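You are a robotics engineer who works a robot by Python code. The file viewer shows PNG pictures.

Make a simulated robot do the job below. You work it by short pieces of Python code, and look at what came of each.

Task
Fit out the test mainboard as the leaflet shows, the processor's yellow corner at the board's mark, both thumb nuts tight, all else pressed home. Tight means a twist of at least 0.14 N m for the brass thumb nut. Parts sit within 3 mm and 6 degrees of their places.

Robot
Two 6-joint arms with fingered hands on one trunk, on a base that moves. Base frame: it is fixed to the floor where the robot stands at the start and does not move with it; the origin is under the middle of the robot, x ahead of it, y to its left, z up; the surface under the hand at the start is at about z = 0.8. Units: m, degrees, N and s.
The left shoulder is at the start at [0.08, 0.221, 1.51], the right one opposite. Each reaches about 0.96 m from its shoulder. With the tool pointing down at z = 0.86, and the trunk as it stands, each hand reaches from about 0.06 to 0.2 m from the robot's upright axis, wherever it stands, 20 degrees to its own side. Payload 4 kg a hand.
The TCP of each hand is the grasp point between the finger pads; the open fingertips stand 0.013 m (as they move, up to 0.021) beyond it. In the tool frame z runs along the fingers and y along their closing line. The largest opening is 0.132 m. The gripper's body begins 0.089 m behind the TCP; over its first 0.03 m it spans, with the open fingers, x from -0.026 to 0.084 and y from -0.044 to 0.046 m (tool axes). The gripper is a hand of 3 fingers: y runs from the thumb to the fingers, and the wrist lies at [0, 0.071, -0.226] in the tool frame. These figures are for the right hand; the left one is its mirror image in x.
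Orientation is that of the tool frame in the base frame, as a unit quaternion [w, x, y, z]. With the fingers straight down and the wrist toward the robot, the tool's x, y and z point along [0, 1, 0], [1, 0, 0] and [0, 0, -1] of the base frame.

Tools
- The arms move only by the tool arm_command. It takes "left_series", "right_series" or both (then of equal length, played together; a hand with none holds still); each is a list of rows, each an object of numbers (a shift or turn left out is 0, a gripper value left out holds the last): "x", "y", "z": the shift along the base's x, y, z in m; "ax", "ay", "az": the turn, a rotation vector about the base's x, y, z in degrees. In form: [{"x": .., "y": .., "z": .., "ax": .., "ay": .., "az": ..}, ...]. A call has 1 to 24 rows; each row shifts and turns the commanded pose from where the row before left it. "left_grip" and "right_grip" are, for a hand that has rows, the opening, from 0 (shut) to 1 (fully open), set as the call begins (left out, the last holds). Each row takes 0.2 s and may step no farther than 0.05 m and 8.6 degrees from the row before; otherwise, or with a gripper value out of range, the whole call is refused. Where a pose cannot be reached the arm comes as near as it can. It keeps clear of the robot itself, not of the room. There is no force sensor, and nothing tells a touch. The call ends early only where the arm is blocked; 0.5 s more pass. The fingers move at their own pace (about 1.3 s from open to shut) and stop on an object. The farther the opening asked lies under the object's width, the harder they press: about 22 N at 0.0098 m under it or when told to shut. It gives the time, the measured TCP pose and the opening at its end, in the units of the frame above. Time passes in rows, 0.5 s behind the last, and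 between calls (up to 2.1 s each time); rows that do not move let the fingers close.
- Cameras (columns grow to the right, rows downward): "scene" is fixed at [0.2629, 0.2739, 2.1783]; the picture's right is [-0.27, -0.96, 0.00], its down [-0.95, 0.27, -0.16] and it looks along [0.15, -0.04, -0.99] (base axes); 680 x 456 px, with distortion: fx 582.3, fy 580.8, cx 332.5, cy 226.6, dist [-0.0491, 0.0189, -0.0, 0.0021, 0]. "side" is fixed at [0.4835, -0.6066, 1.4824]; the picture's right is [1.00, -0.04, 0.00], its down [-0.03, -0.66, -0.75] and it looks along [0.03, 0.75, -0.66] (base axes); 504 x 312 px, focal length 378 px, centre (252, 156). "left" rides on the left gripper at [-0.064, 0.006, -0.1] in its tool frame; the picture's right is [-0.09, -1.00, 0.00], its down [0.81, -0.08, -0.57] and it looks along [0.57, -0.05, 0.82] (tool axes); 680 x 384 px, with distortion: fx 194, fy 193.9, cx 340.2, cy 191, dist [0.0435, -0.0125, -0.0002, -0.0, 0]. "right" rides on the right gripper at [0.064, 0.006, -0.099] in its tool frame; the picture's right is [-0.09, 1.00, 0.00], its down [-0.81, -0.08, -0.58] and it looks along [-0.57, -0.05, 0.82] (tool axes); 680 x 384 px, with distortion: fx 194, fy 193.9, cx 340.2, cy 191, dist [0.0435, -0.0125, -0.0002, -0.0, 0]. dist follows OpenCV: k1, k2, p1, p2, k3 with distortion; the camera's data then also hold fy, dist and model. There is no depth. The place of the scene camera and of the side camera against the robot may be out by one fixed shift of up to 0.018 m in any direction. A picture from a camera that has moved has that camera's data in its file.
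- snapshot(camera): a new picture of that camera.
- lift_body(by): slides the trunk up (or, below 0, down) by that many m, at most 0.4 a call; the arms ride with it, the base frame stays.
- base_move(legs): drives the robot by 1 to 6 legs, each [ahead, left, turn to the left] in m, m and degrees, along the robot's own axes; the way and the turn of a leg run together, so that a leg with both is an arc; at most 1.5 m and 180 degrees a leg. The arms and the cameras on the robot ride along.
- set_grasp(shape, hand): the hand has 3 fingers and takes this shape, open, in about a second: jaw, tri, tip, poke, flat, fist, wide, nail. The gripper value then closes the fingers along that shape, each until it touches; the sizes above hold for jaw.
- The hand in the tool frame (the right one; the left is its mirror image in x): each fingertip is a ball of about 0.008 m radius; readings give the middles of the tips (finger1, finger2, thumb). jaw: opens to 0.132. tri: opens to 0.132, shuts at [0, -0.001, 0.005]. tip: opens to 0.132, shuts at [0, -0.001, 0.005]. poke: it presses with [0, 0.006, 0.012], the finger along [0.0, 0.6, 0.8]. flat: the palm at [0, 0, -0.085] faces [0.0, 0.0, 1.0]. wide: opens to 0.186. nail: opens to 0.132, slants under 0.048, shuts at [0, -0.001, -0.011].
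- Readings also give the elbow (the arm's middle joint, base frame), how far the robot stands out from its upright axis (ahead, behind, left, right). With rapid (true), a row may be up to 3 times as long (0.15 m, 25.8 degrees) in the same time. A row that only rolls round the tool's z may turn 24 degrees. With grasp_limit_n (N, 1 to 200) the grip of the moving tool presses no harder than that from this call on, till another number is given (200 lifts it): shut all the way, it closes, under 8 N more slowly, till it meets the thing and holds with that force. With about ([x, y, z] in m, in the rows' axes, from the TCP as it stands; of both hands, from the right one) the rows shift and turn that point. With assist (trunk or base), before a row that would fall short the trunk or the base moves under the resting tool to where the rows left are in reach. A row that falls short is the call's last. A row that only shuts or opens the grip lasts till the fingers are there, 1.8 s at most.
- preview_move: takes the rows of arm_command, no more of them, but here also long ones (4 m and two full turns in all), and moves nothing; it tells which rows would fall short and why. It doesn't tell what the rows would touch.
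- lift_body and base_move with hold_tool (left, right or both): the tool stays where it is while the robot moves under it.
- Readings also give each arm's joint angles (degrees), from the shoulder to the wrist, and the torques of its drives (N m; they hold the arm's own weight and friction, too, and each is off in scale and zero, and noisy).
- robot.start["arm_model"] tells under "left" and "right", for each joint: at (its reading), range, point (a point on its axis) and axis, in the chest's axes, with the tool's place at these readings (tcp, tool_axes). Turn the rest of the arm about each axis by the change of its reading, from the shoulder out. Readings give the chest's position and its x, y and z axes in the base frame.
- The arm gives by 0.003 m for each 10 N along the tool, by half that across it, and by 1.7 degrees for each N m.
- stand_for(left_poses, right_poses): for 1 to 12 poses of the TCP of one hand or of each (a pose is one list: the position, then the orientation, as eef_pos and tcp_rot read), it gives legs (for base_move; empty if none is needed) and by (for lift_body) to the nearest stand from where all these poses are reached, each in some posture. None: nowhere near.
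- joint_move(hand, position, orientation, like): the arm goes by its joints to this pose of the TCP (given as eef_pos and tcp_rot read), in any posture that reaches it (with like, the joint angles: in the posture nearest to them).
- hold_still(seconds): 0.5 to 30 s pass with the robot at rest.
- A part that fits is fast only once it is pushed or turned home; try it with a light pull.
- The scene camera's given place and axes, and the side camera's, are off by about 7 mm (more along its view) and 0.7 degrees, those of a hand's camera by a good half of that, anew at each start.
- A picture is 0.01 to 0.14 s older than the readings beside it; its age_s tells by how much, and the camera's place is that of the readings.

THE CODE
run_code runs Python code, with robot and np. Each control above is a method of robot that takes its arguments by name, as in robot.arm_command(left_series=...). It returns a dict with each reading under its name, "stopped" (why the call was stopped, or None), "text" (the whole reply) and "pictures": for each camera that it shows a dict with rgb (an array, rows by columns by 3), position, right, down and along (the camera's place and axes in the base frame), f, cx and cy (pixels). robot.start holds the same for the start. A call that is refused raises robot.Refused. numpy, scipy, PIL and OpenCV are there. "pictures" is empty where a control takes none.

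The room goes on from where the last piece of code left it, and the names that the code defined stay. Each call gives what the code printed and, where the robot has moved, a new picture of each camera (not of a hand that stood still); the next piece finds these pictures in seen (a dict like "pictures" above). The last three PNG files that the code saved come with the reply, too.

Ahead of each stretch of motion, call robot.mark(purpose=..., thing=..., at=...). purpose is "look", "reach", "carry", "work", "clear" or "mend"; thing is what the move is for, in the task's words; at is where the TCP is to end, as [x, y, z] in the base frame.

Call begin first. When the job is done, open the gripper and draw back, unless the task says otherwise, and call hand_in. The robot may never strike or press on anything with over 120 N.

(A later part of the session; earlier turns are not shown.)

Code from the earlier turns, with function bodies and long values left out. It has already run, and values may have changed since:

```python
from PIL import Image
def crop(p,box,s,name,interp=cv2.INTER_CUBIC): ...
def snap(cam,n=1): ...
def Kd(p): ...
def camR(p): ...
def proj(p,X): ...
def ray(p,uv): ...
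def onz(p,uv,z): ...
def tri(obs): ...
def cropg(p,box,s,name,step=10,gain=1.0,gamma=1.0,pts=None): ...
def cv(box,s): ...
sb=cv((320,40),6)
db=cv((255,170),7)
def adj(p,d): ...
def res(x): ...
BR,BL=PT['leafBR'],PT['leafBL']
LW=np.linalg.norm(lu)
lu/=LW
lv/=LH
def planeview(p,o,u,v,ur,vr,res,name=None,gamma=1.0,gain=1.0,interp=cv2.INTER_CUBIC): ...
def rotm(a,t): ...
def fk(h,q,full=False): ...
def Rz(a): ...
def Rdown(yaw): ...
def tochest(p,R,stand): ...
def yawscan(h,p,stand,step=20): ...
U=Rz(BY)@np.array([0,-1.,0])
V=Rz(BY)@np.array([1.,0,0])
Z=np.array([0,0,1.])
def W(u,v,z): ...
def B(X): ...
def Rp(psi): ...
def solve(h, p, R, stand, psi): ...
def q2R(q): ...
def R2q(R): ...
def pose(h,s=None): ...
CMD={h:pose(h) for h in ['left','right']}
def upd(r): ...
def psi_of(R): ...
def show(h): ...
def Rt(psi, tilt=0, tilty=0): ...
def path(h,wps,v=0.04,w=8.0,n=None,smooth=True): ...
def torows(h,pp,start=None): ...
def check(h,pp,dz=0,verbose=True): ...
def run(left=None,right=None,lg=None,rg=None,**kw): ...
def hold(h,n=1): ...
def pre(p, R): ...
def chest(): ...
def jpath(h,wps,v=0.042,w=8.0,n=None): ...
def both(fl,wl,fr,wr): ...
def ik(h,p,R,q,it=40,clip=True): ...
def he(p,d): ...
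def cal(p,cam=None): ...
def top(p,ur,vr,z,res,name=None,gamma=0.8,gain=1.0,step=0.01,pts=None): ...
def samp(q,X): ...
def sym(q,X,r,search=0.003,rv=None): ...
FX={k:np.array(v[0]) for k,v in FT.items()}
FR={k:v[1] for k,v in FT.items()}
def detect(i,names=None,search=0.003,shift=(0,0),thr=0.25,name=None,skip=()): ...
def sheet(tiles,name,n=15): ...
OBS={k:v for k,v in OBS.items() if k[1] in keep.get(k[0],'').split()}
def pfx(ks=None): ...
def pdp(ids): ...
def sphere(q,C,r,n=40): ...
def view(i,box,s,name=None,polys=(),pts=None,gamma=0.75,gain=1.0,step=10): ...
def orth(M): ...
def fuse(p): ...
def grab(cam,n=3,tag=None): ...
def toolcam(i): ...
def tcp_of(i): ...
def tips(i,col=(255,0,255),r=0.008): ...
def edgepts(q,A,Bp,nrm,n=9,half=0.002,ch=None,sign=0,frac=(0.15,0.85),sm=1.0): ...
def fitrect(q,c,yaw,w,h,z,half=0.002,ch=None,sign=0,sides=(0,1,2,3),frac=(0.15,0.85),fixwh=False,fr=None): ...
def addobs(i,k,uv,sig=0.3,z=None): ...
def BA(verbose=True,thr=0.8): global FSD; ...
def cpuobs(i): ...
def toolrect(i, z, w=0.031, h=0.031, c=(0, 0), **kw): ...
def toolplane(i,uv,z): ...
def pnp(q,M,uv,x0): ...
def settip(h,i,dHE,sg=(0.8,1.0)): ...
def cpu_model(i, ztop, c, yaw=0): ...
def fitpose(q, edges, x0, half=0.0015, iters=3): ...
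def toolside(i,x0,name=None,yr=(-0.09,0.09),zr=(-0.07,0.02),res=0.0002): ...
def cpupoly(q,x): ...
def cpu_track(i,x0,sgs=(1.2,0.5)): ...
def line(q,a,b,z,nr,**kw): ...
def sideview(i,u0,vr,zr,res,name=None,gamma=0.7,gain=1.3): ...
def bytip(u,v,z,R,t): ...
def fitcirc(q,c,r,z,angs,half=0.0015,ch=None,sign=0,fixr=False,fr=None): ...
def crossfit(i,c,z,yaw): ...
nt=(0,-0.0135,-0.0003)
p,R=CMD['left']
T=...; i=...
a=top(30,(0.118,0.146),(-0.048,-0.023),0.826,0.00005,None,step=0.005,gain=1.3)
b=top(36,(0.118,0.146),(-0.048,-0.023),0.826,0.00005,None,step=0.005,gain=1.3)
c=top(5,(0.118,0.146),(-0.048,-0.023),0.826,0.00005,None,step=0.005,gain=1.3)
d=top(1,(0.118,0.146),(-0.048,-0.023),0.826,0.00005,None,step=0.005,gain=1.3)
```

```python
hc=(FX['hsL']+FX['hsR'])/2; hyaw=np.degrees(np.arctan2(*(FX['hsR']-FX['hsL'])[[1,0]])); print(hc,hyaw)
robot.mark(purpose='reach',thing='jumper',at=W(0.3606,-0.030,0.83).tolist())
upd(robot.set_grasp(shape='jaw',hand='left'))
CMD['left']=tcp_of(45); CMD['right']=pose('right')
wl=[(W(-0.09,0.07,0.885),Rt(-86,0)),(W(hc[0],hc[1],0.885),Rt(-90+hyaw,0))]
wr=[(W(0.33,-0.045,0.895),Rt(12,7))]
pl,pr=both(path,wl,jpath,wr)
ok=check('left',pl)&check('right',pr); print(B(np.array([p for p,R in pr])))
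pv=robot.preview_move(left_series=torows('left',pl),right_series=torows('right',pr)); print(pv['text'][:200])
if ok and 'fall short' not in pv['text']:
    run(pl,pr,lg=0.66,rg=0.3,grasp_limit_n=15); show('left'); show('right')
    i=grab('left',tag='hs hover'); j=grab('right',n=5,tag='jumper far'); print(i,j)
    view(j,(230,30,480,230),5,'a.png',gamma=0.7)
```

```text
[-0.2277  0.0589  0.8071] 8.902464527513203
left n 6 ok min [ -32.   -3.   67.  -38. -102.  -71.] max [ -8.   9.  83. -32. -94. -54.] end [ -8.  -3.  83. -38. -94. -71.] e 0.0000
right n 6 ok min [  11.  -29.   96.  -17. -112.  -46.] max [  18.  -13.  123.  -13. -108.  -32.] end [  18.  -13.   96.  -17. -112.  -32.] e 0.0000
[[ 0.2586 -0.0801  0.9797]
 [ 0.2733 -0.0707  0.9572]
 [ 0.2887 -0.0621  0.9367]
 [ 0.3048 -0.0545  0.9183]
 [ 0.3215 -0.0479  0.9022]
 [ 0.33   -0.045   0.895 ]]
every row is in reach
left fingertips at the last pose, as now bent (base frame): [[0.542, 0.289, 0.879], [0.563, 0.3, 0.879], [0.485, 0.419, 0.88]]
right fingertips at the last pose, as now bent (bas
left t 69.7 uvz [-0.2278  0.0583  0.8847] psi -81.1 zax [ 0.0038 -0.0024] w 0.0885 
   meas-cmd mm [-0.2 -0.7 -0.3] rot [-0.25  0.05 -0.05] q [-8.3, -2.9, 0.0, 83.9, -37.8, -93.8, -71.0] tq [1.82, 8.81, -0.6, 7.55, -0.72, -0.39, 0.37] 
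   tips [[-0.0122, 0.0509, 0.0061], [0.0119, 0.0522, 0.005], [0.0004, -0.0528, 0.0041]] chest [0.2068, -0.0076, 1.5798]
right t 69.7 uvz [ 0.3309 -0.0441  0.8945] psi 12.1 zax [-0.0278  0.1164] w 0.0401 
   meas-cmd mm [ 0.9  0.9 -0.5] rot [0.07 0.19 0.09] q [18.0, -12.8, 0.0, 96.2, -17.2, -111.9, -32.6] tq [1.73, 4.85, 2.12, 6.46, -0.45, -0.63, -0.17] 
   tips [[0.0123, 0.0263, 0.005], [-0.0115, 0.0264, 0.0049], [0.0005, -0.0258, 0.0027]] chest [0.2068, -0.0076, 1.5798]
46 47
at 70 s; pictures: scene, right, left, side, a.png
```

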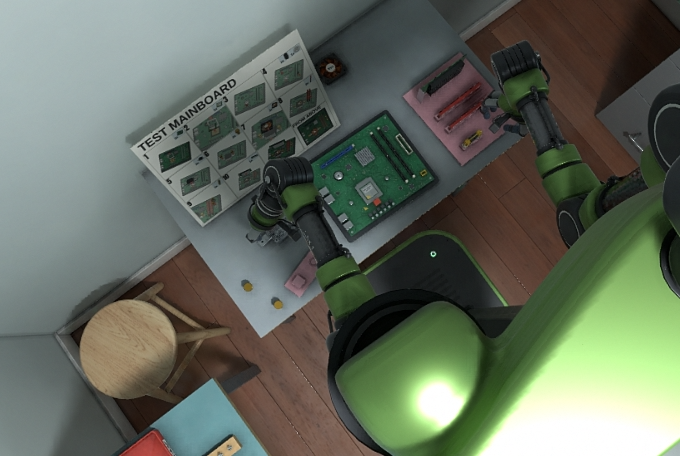

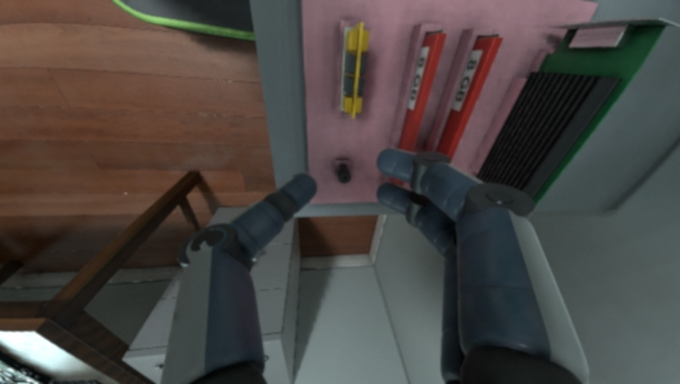

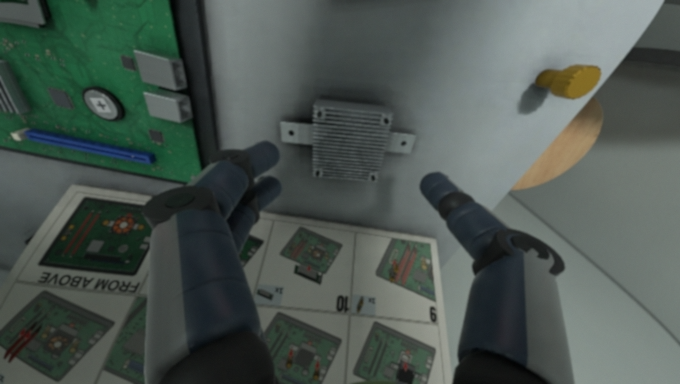

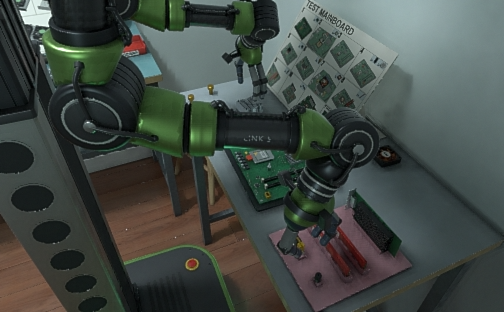

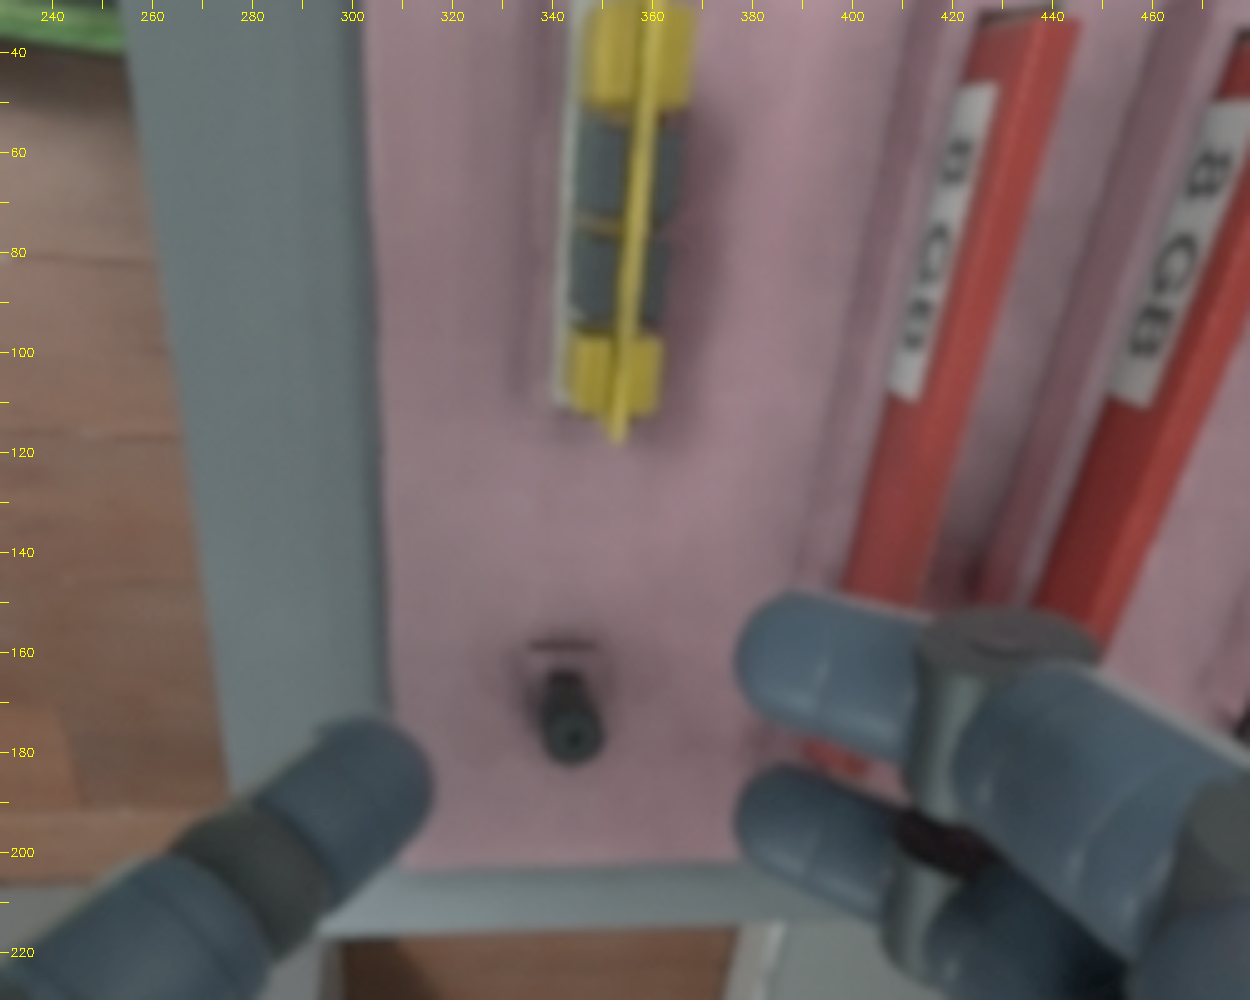

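```python
view(47,(280,135,430,225),8,'a.png',tips(47),gamma=0.7)
view(5,(190,120,510,220),4,'b.png',tips(5),gamma=0.7)
planeview(cal(46),BL,lu,lv,(0.0,LW),(0,0.2),0.00028,'c.png',gamma=0.8,gain=1.3);
```

```text
at 70 s; pictures: a.png, b.png, c.png
```

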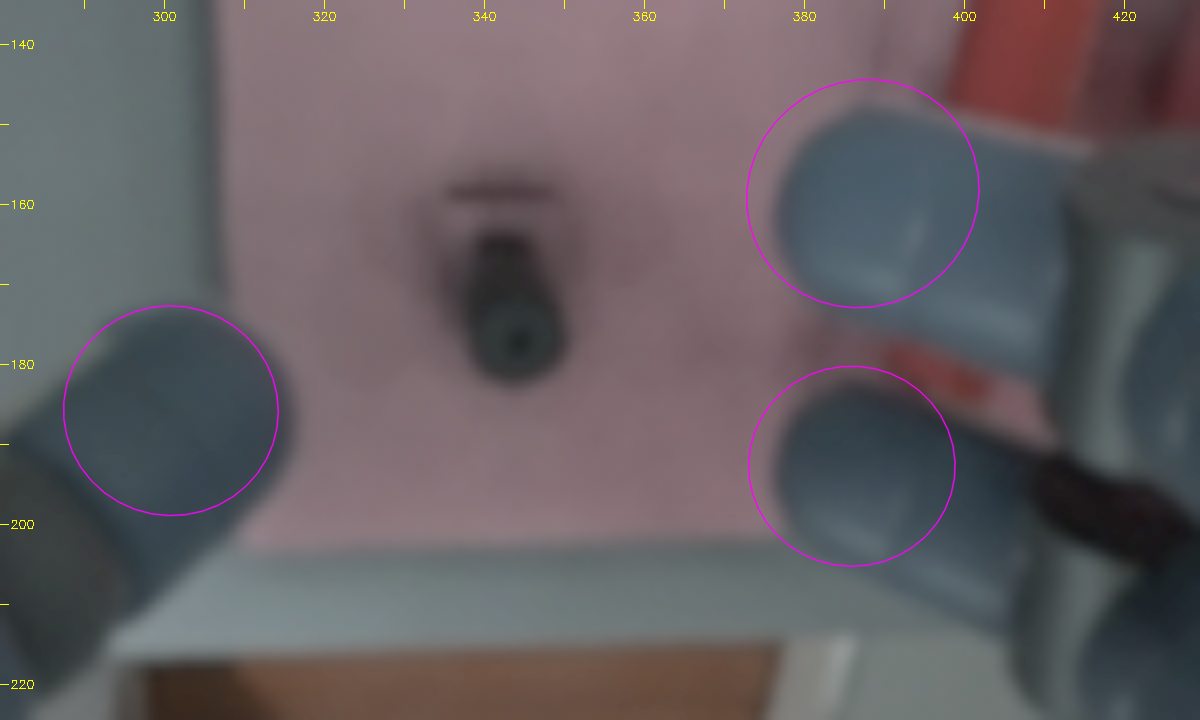

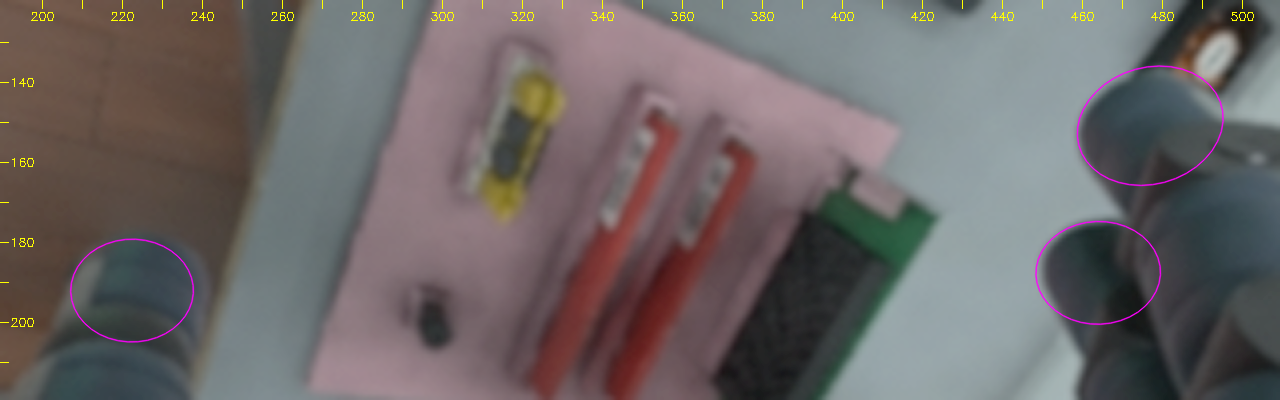

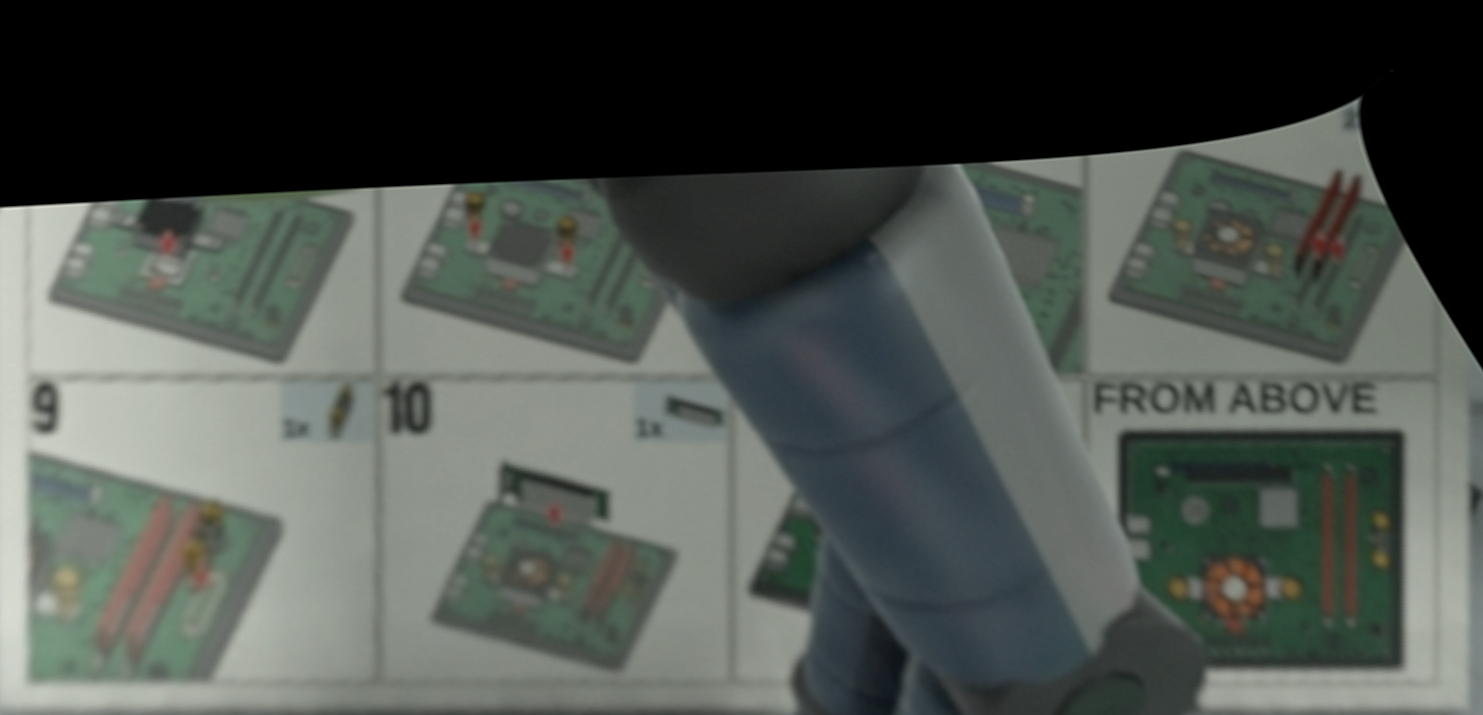

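```python
settip('right',47,[-0.00155,-0.0005,0.0],sg=(0.8,1.0))
for k in [k for k in OBS if k[1]=='jump']: OBS.pop(k)
addobs(47,'jump',cv((280,135),8)(519,341),0.3)
addobs(10,'jump',db(443,733),0.7); addobs(9,'jump',sb(1073,464),0.7)
T=detect(46,['hsL','hsR','chipC','chipB','chipA','screwFL'],search=0.002); sheet(T,'b.png')
BA(); pfx(['jump','jsock'])
robot.mark(purpose='reach',thing='buzzer',at=W(FX['jump'][0],FX['jump'][1],0.828).tolist())
CMD['right']=tcp_of(47)
pr=path('right',[(W(0.355,-0.032,0.866),Rt(4,1)),(W(FX['jump'][0],FX['jump'][1],0.848),Rt(2,0))],v=[0.025,0.015],w=6); ok=check('right',pr)
if ok:
    run(None,pr,rg=0.17); show('right'); j=grab('right',n=5,tag='buzzer hover')
    view(j,(280,120,420,230),8,'a.png',tips(j),gamma=0.7,gain=1.3)
```

```text
46 left hsL(0.4,0.2|0.00) hsR(0.3,-0.1|0.00) chipC(0.0,-0.3|0.14) chipB!(-0.1,-0.3|0.28) chipA(0.1,-0.5|0.16) screwFL!(1.6,3.2|0.12)
cost 141.6 nobs 532 tip [ 1.  -0.1 -0.1 -0.3  0.4 -0.2 -0.5 -0.4 -0.7  0.2 -0.4 -0.1]
left HE mm [-6.52 -0.63  2.94] deg [-0.22 -0.22  0.  ] sd [0.2  0.26 0.36] [0.07 0.05 0.05]
right HE mm [-3.24 -1.53  2.99] deg [ 0.1  -0.06  0.45] sd [0.46 0.5  0.46] [0.14 0.13 0.1 ]
big: []
jump [361.4 -32.3 830.3] [0.9 0.7 1.7] | jsock [130.6 -36.2 824.3] [0.6 0.7 1.4] | 
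right n 4 ok min [  19.  -11.   77.  -17. -113.  -31.] max [  22.   -3.   93.  -16. -111.  -25.] end [  22.   -3.   77.  -16. -111.  -25.] e 0.0000
right t 71.1 uvz [ 0.3607 -0.0324  0.8479] psi 1.9 zax [0.002 0.004] w 0.0224 
   meas-cmd mm [-0.7 -0.  -0.1] rot [-0.03 -0.25 -0.06] q [21.8, -2.8, 0.0, 77.3, -16.1, -111.0, -24.5] tq [1.01, 9.42, 1.88, 6.18, -0.26, -0.77, -0.14] 
   tips [[0.0122, 0.0186, 0.005], [-0.0119, 0.018, 0.005], [-0.0011, -0.0193, 0.0044]] chest [0.2067, -0.0076, 1.5798]
at 71 s; pictures: scene, right, side, b.png, a.png
```

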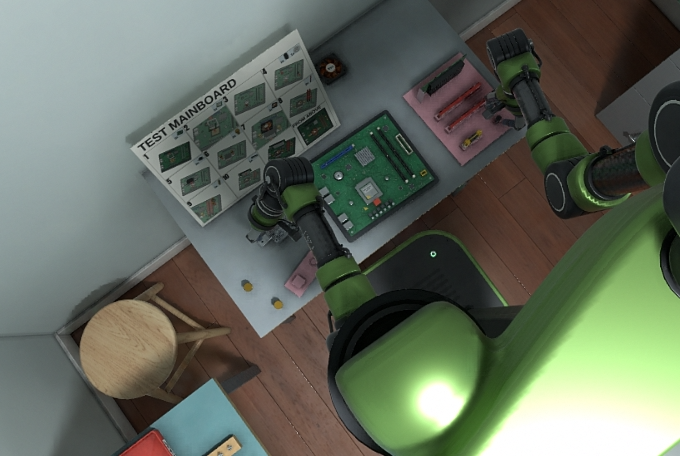

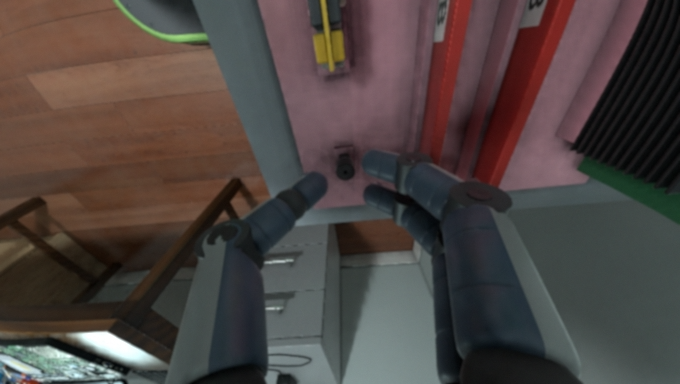

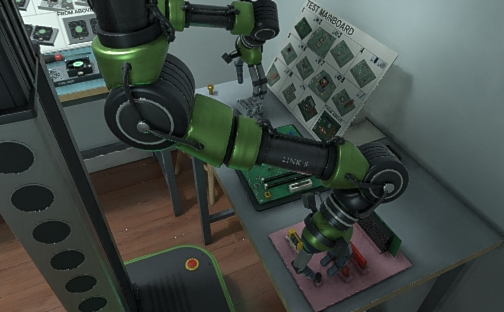

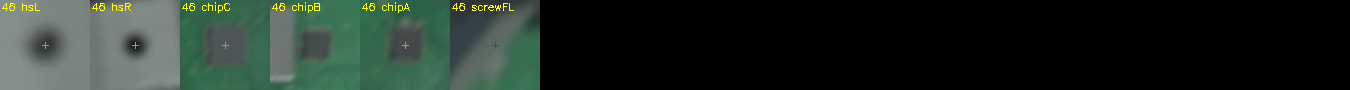

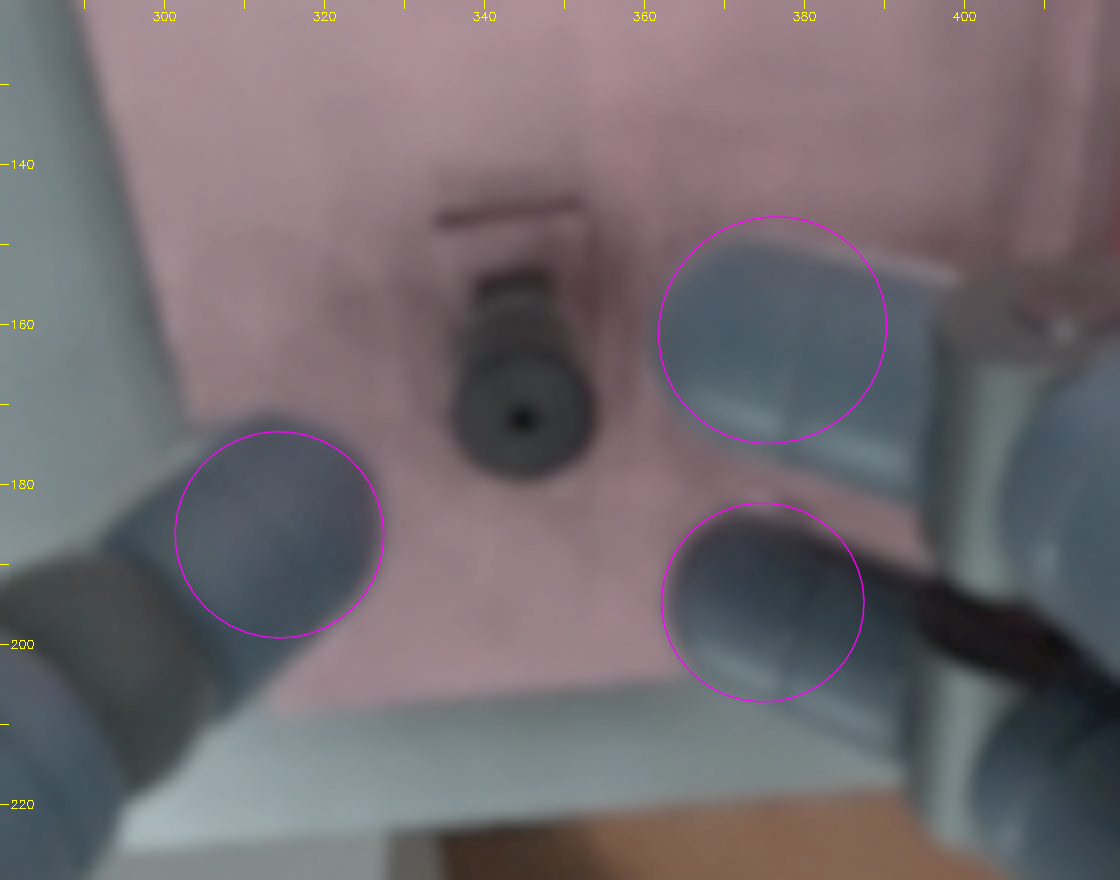

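```python
addobs(48,'jump',cv((280,120),8)(522,419),0.25)
BA(); pfx(['jump']); print(B(tcp_of(48)[0])); pdp([47,48])
jz=FX['jump'][2]
for i in [47,48]: print(fitcirc(cal(i),FX['jump'],0.006,jz,np.arange(-100,101,12),ch=[1,0,0],sign=1))
a=view(48,(325,138,365,186),16,None,gamma=0.8,gain=2.5); sd=snap('side',10); b=view(10,(305,264,333,290),23,None,gamma=0.7,gain=1.3); c=view(8,(283,185,311,211),23,None,gamma=0.7,gain=1.5)
H=768; pad=lambda m:np.pad(m,((0,H-m.shape[0]),(0,0),(0,0)))
Image.fromarray(np.hstack([a,pad(b)])).save('a.png'); Image.fromarray(c).save('b.png')
planeview(cal(0),BL,lu,lv,(0.345,0.41),(0.245,0.275),0.00006,'c.png',gamma=0.7,gain=2);
```

```text
cost 141.7 nobs 534 tip [ 1.  -0.1 -0.1 -0.3  0.4 -0.2 -0.5 -0.5 -0.7  0.2 -0.4 -0.2]
left HE mm [-6.52 -0.63  2.94] deg [-0.22 -0.22  0.  ] sd [0.2  0.26 0.36] [0.07 0.05 0.05]
right HE mm [-3.23 -1.51  3.  ] deg [ 0.11 -0.06  0.45] sd [0.45 0.5  0.45] [0.14 0.13 0.1 ]
big: []
jump [361.3 -32.3 830.2] [0.9 0.5 1.5] | 
[ 0.3607 -0.0323  0.8483]
47 jumper far dp uvz [-0.07  0.2   0.  ] deg [ 0.02 -0.03  0.02]
48 buzzer hover dp uvz [0.07 0.01 0.04] deg [-0.01 -0.01  0.  ]
[361.2526 -32.4929   6.2707   0.0755]
[361.2115 -32.1772   6.3413   0.0641]
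at 71 s; pictures: a.png, b.png, c.png
```

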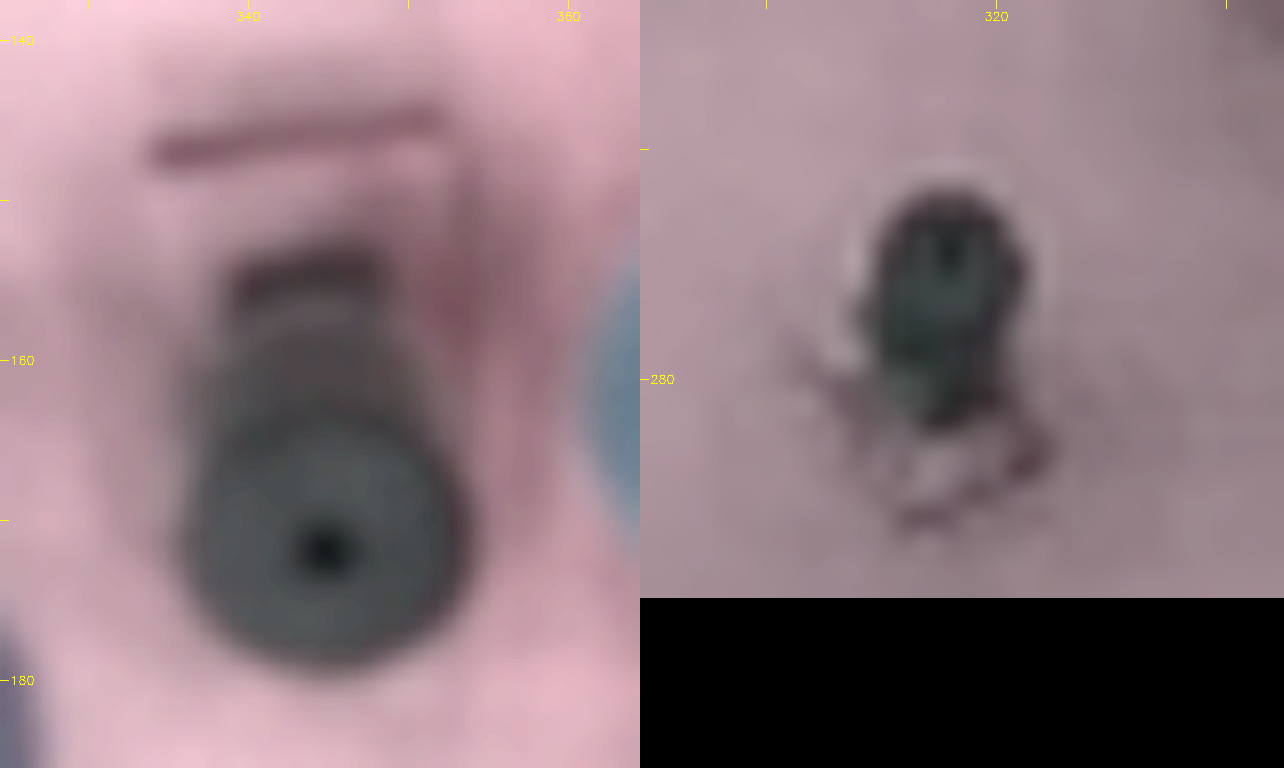

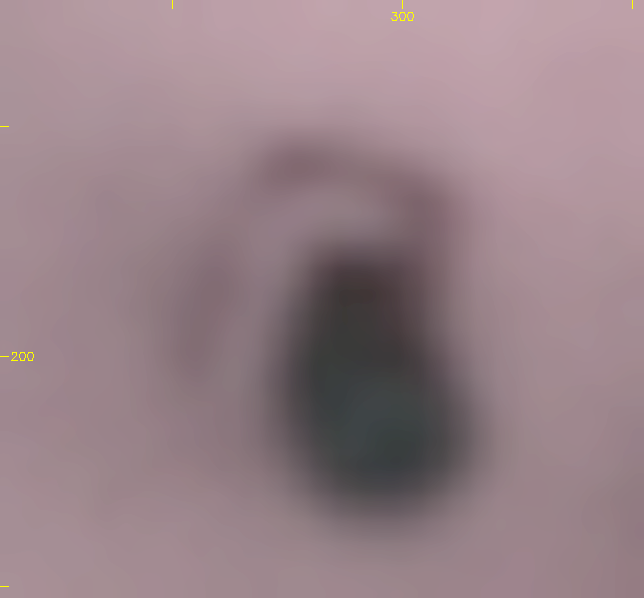

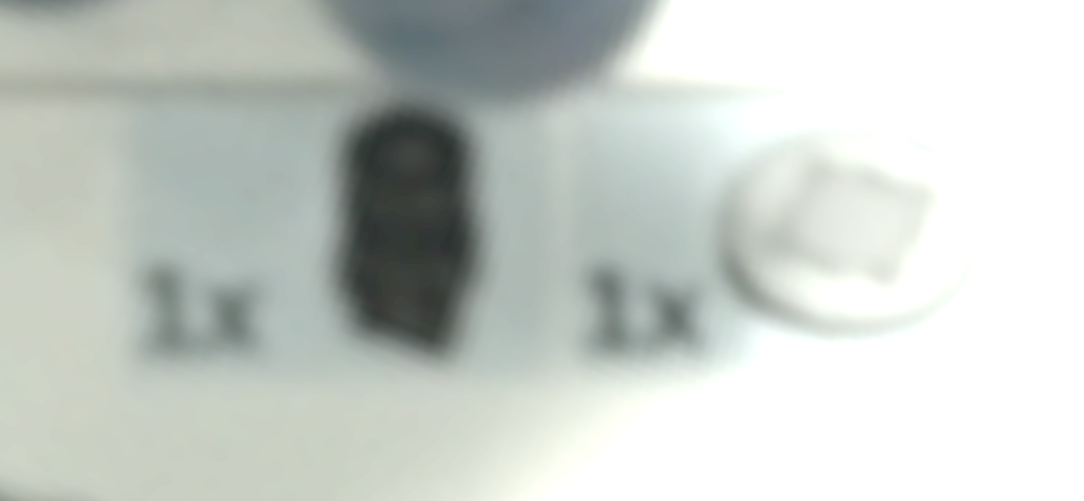

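```python
CMD['right']=tcp_of(48); R=Rt(2,0); jx=FX['jump']
run(None,path('right',[(bytip(jx[0],jx[1],0.826,R,(0,0.0024,0.0045)),R)],v=0.009))
run(None,hold('right',1),rg=0.0,grasp_limit_n=4); show('right')
j=grab('right',n=4,tag='buzzer shut')
view(j,(300,135,400,225),9,'a.png',tips(j),gamma=0.7,gain=1.3);
```

```text
right t 73.5 uvz [ 0.3609 -0.0353  0.8312] psi 1.9 zax [-0.0048 -0.0035] w 0.005 
   meas-cmd mm [-0.4 -0.6  0.7] rot [ 0.19  0.28 -0.06] q [22.1, -1.6, 0.0, 72.7, -15.9, -108.1, -24.1] tq [1.24, 8.83, 2.86, 5.95, -0.29, -0.86, -0.21] 
   tips [[0.0119, 0.0107, 0.0048], [-0.0115, 0.0111, 0.0051], [0.0007, -0.0091, 0.0037]] chest [0.2072, -0.0076, 1.5798]
at 74 s; pictures: scene, right, side, a.png
```

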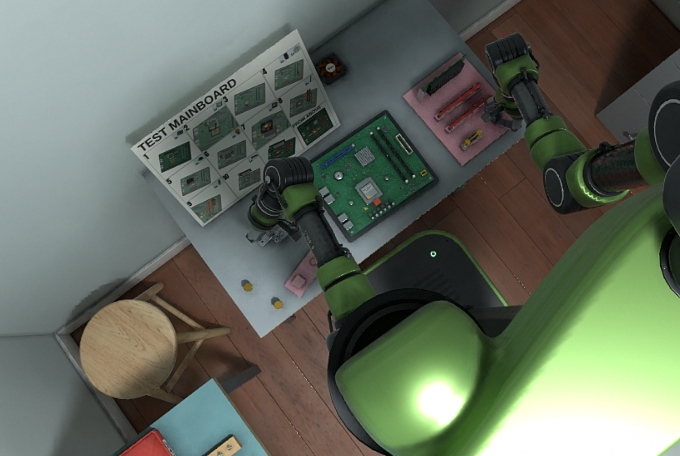

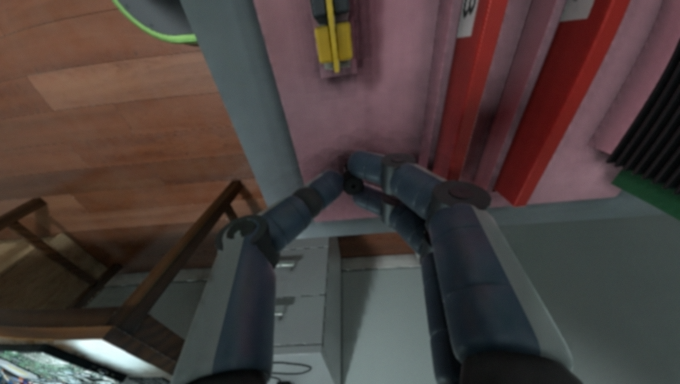

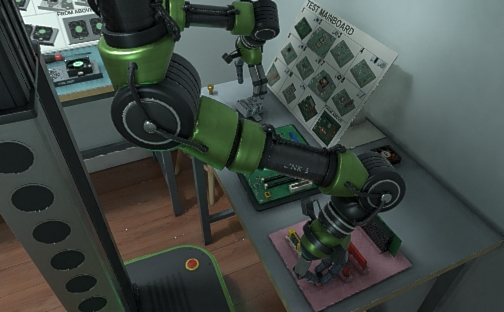

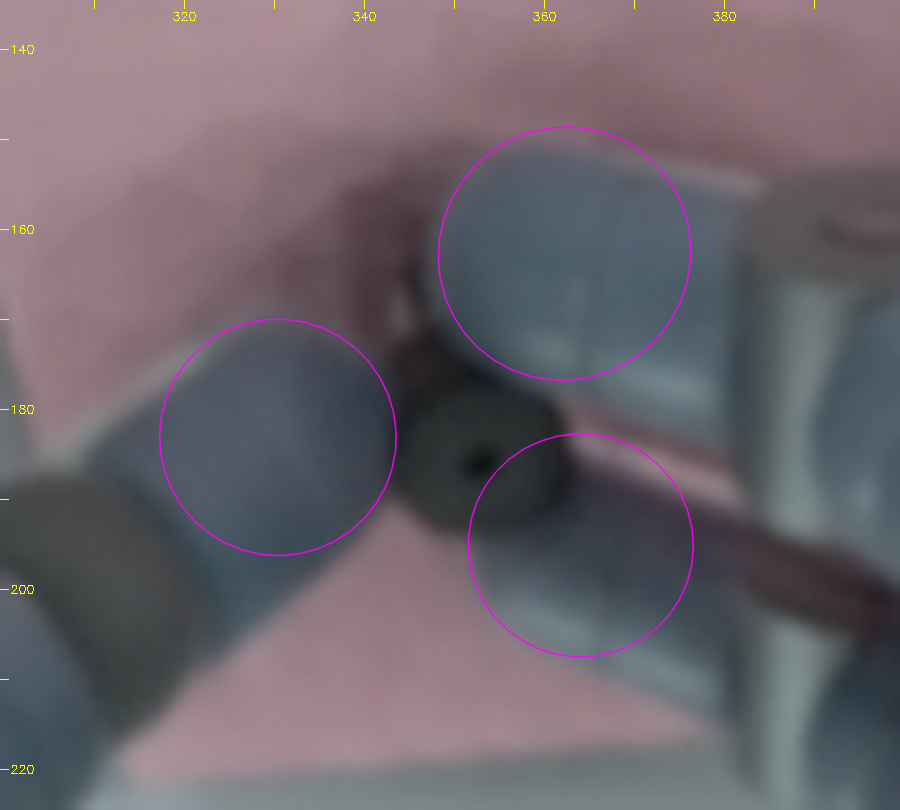

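```python
print('top in tool',toolplane(49,cv((300,135),9)(481,463),0.0003)*1e3)
robot.mark(purpose='carry',thing='buzzer',at=W(0.1306,-0.040,0.844).tolist())
p,R=CMD['right']
wps=[(p+Z*0.014,R),(W(0.355,-0.037,0.866),Rt(2,0)),(W(0.33,-0.040,0.874),Rt(2,0)),(W(0.17,-0.041,0.874),Rt(0,0)),(W(0.135,-0.0405,0.868),Rt(0,0)),(W(0.1306,-0.0405,0.860),Rt(0,0))]
pr=path('right',wps,v=[0.008,0.015,0.025,0.045,0.025,0.01]); ok=check('right',pr)
pv=robot.preview_move(right_series=torows('right',pr)); print(pv['text'][:300])
```

```text
top in tool [-0.4938  4.3951  0.3   ]
right n 12 BAD min [ -18.   -9.   73.  -16. -119.  -25.] max [  22.   -2.   88.   13. -109.   20.] end [ -18.   -6.   82.   13. -115.   20.] e 0.0000
right hand would fall short: row 5, 6, 7, 8, 9 (row 5: joint 5 at its end (1 is at the shoulder); short by 0.012 m and 0.0 degrees; another posture of the arm reaches the last pose; with assist the robot looks for a place from which the rows are in reach)
right fingertips at the last pose, as now be
at 74 s; pictures: scene, side
```

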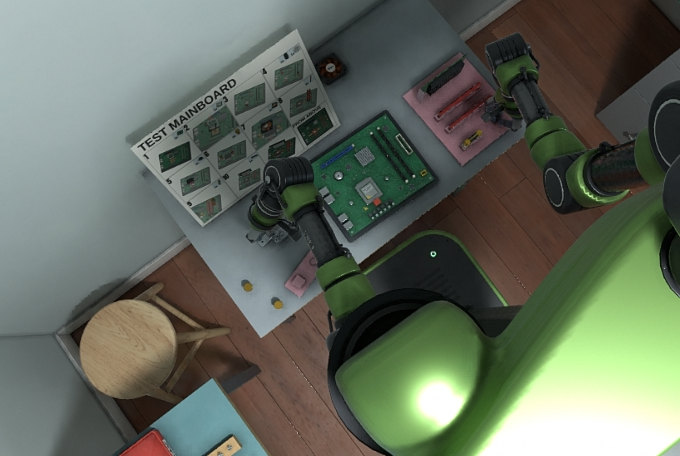

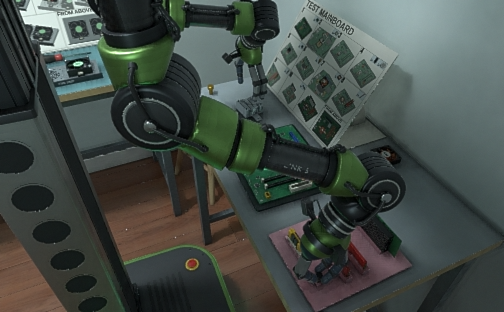

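```python
wps=[(p+Z*0.014,R),(W(0.355,-0.037,0.866),Rt(2,3)),(W(0.33,-0.040,0.874),Rt(2,6)),(W(0.19,-0.041,0.874),Rt(0,7)),(W(0.14,-0.0405,0.864),Rt(0,3.5)),(W(0.1306,-0.0405,0.856),Rt(0,0))]
pr=path('right',wps,v=[0.008,0.015,0.025,0.045,0.025,0.01]); ok=check('right',pr)
pv=robot.preview_move(right_series=torows('right',pr)); print(pv['text'][:100])
if 'fall short' not in pv['text']:
    run(None,pr); show('right'); j=grab('right',n=5,tag='buzzer over socket')
    T=detect(j,['screwNR','chipD','chipF','chipE','key1','key2','screwFR'],search=0.004); sheet(T,'b.png')
    view(j,(300,125,400,215),10,'a.png',tips(j),gamma=0.7,gain=1.3);
```

```text
right n 12 ok min [ -18.  -13.   74.  -16. -114.  -25.] max [  22.   -2.   93.   13. -109.   19.] end [ -18.   -5.   81.   13. -114.   19.] e 0.0000
every row is in reach
right fingertips at the last pose, as now bent (base frame): [[0.552, 0.0, 0.8
right t 76.5 uvz [ 0.1301 -0.041   0.8566] psi 0.3 zax [-0.0016 -0.0012] w 0.004 
   meas-cmd mm [-0.5 -0.5  0.6] rot [0.07 0.09 0.29] q [-18.2, -5.7, 0.0, 81.8, 12.5, -114.0, 19.0] tq [2.1, 8.35, 2.5, 6.3, 0.34, -1.02, -0.19] 
   tips [[0.0118, 0.0094, 0.0052], [-0.0115, 0.0111, 0.0051], [0.0007, -0.0091, 0.0037]] chest [0.2068, -0.0071, 1.5798]
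50 right screwNR(-1.4,-0.6|0.07) chipD!(0.4,4.0|0.57) chipF(-0.2,-0.2|0.19) chipE!(-0.2,-2.1|0.30) key1(-0.0,-5.1|0.02) key2!(0.2,-5.2|0.01) screwFR(0.1,0.9|0.01)
at 77 s; pictures: scene, right, side, b.png, a.png
```

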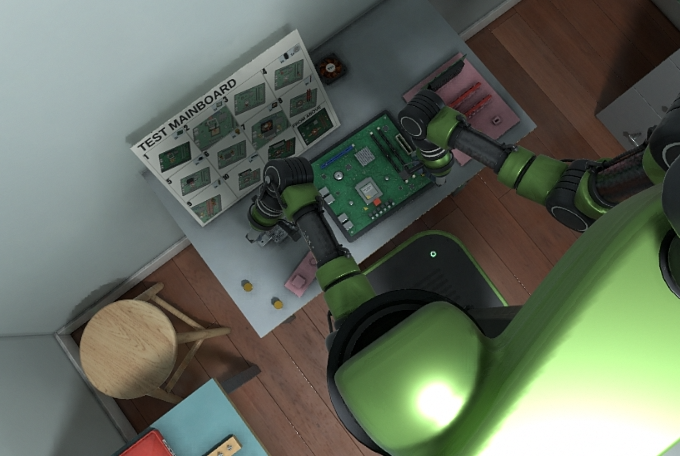

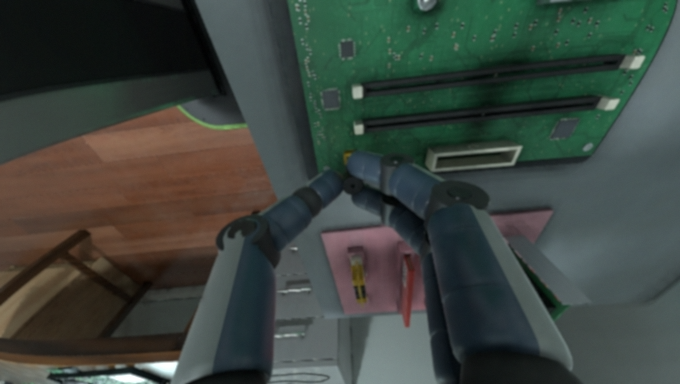

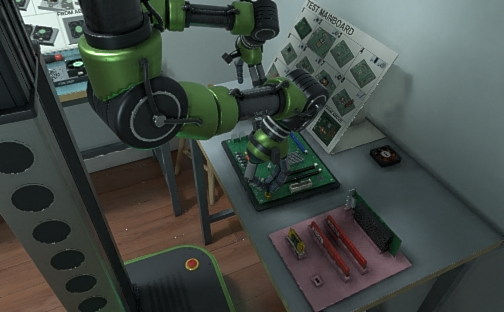

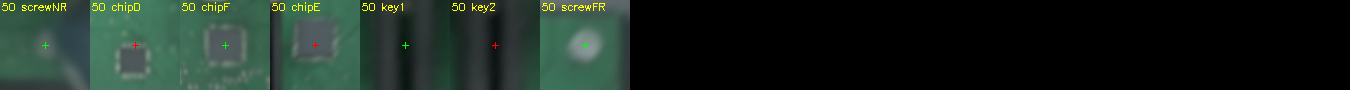

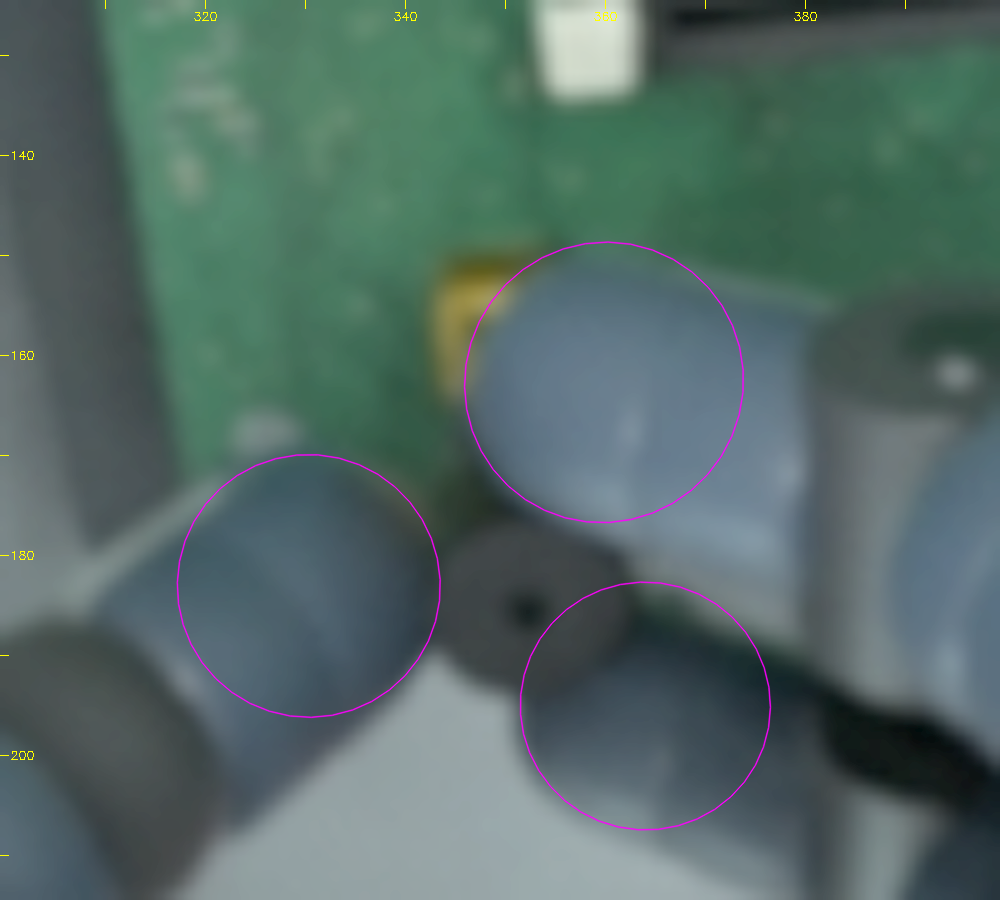

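```python
for k in ['key1','screwNR']: OBS.pop((50,k),None)
T=detect(50,['chipD','chipE'],search=0.0015,shift=(-0.0003,0.0003),thr=0.35)
for i in [29,30,31,33,35,36]:
    x,cs=fitrect(cal(i),FX['jsock'],0,.0098,.005,0.8245,ch=[1,0.5,-1],sign=1,half=0.0012,frac=(0.25,0.75)); print(i,x)
    addobs(i,'jsock',proj(cal(i),cs.mean(0)),0.5)
c5b=cv((300,125),10)
for k in ['ln1','ln2','lf1','lf2']: FR[k]=0.0045
BA(); pfx(['jsock','chipD','chipF']); print(B(tcp_of(50)[0])); pdp([50])
def box(q,c,h,R=np.eye(3)):
    v=np.array([[1,1,-1],[-1,1,-1],[-1,-1,-1],[1,-1,-1],[1,1,-1],[1,1,1],[-1,1,1],[-1,1,-1],[-1,1,1],[-1,-1,1],[-1,-1,-1],[-1,-1,1],[1,-1,1],[1,-1,-1],[1,-1,1],[1,1,1]])*np.array(h)
    return proj(q,v@R.T+c)
def circ(q,c,r,R=np.eye(3)):
    t=np.linspace(0,2*np.pi,40); return proj(q,np.c_[np.cos(t),np.sin(t),0*t]*r@R.T+c)
UVZ=np.c_[U,V,Z]
bt=toolplane(50,c5b(527,610),0.0003); print(bt*1e3); tq=toolcam(50)
pol=[(circ(tq,bt,0.0062),(255,0,255)),(circ(tq,bt+[0,0,0.009],0.0062),(255,0,255)),(box(tq,bt+[0,0,0.0225],(0.0047,0.0022,0.0035)),(0,255,255)),(box(cal(50),W(FX['jsock'][0],FX['jsock'][1],0.821),(0.0075,0.005,0.0035),UVZ),(255,255,0))]
a=view(50,(330,145,370,200),16,None,gamma=0.8,gain=2.2); b=view(50,(330,145,370,200),16,None,pol,gamma=0.8,gain=2.2)
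Image.fromarray(np.hstack([a,b])).save('a.png')
sd=snap('side',8); view(sd,(250,165,295,205),20,'b.png',gamma=0.7,gain=1.5);
```

```text
50 right chipD(-0.3,-0.1|0.10) chipE(-0.0,-0.0|0.34)
29 [130.8063 -36.3997  -0.5053   9.8577   5.0694   0.0304]
30 [130.6906 -36.4151  -0.8988   9.8395   5.1832   0.0271]
31 [130.7906 -36.4305  -0.3049   9.9182   5.234    0.0345]
33 [130.8533 -36.4263  -0.2374   9.8951   5.1142   0.0213]
35 [130.9228 -36.5305  -0.6292   9.9008   4.9535   0.024 ]
36 [130.7904 -36.5965   0.3528   9.9233   4.9746   0.0471]
cost 144.8 nobs 554 tip [ 1.1 -0.2 -0.3 -0.4  0.3 -0.3 -0.3 -0.4 -1.   0.1 -0.5 -0.1]
left HE mm [-6.5  -0.59  2.86] deg [-0.22 -0.22  0.  ] sd [0.2  0.26 0.34] [0.07 0.05 0.05]
right HE mm [-3.04 -1.48  3.16] deg [ 0.13 -0.11  0.44] sd [0.38 0.46 0.41] [0.13 0.11 0.09]
big: []
jsock [130.9 -36.4 824.4] [0.4 0.3 0.5] | chipD [ 65.2 -34.1 818. ] [0.2 0.2 0.5] | chipF [ 89.3 -46.2 817.7] [0.3 0.2 0.5] | 
[ 0.1303 -0.0409  0.8562]
50 buzzer over socket dp uvz [ 0.14  0.1  -0.24] deg [-0.01  0.03  0.01]
[-0.1319  4.0529  0.3   ]
at 77 s; pictures: a.png, b.png
```

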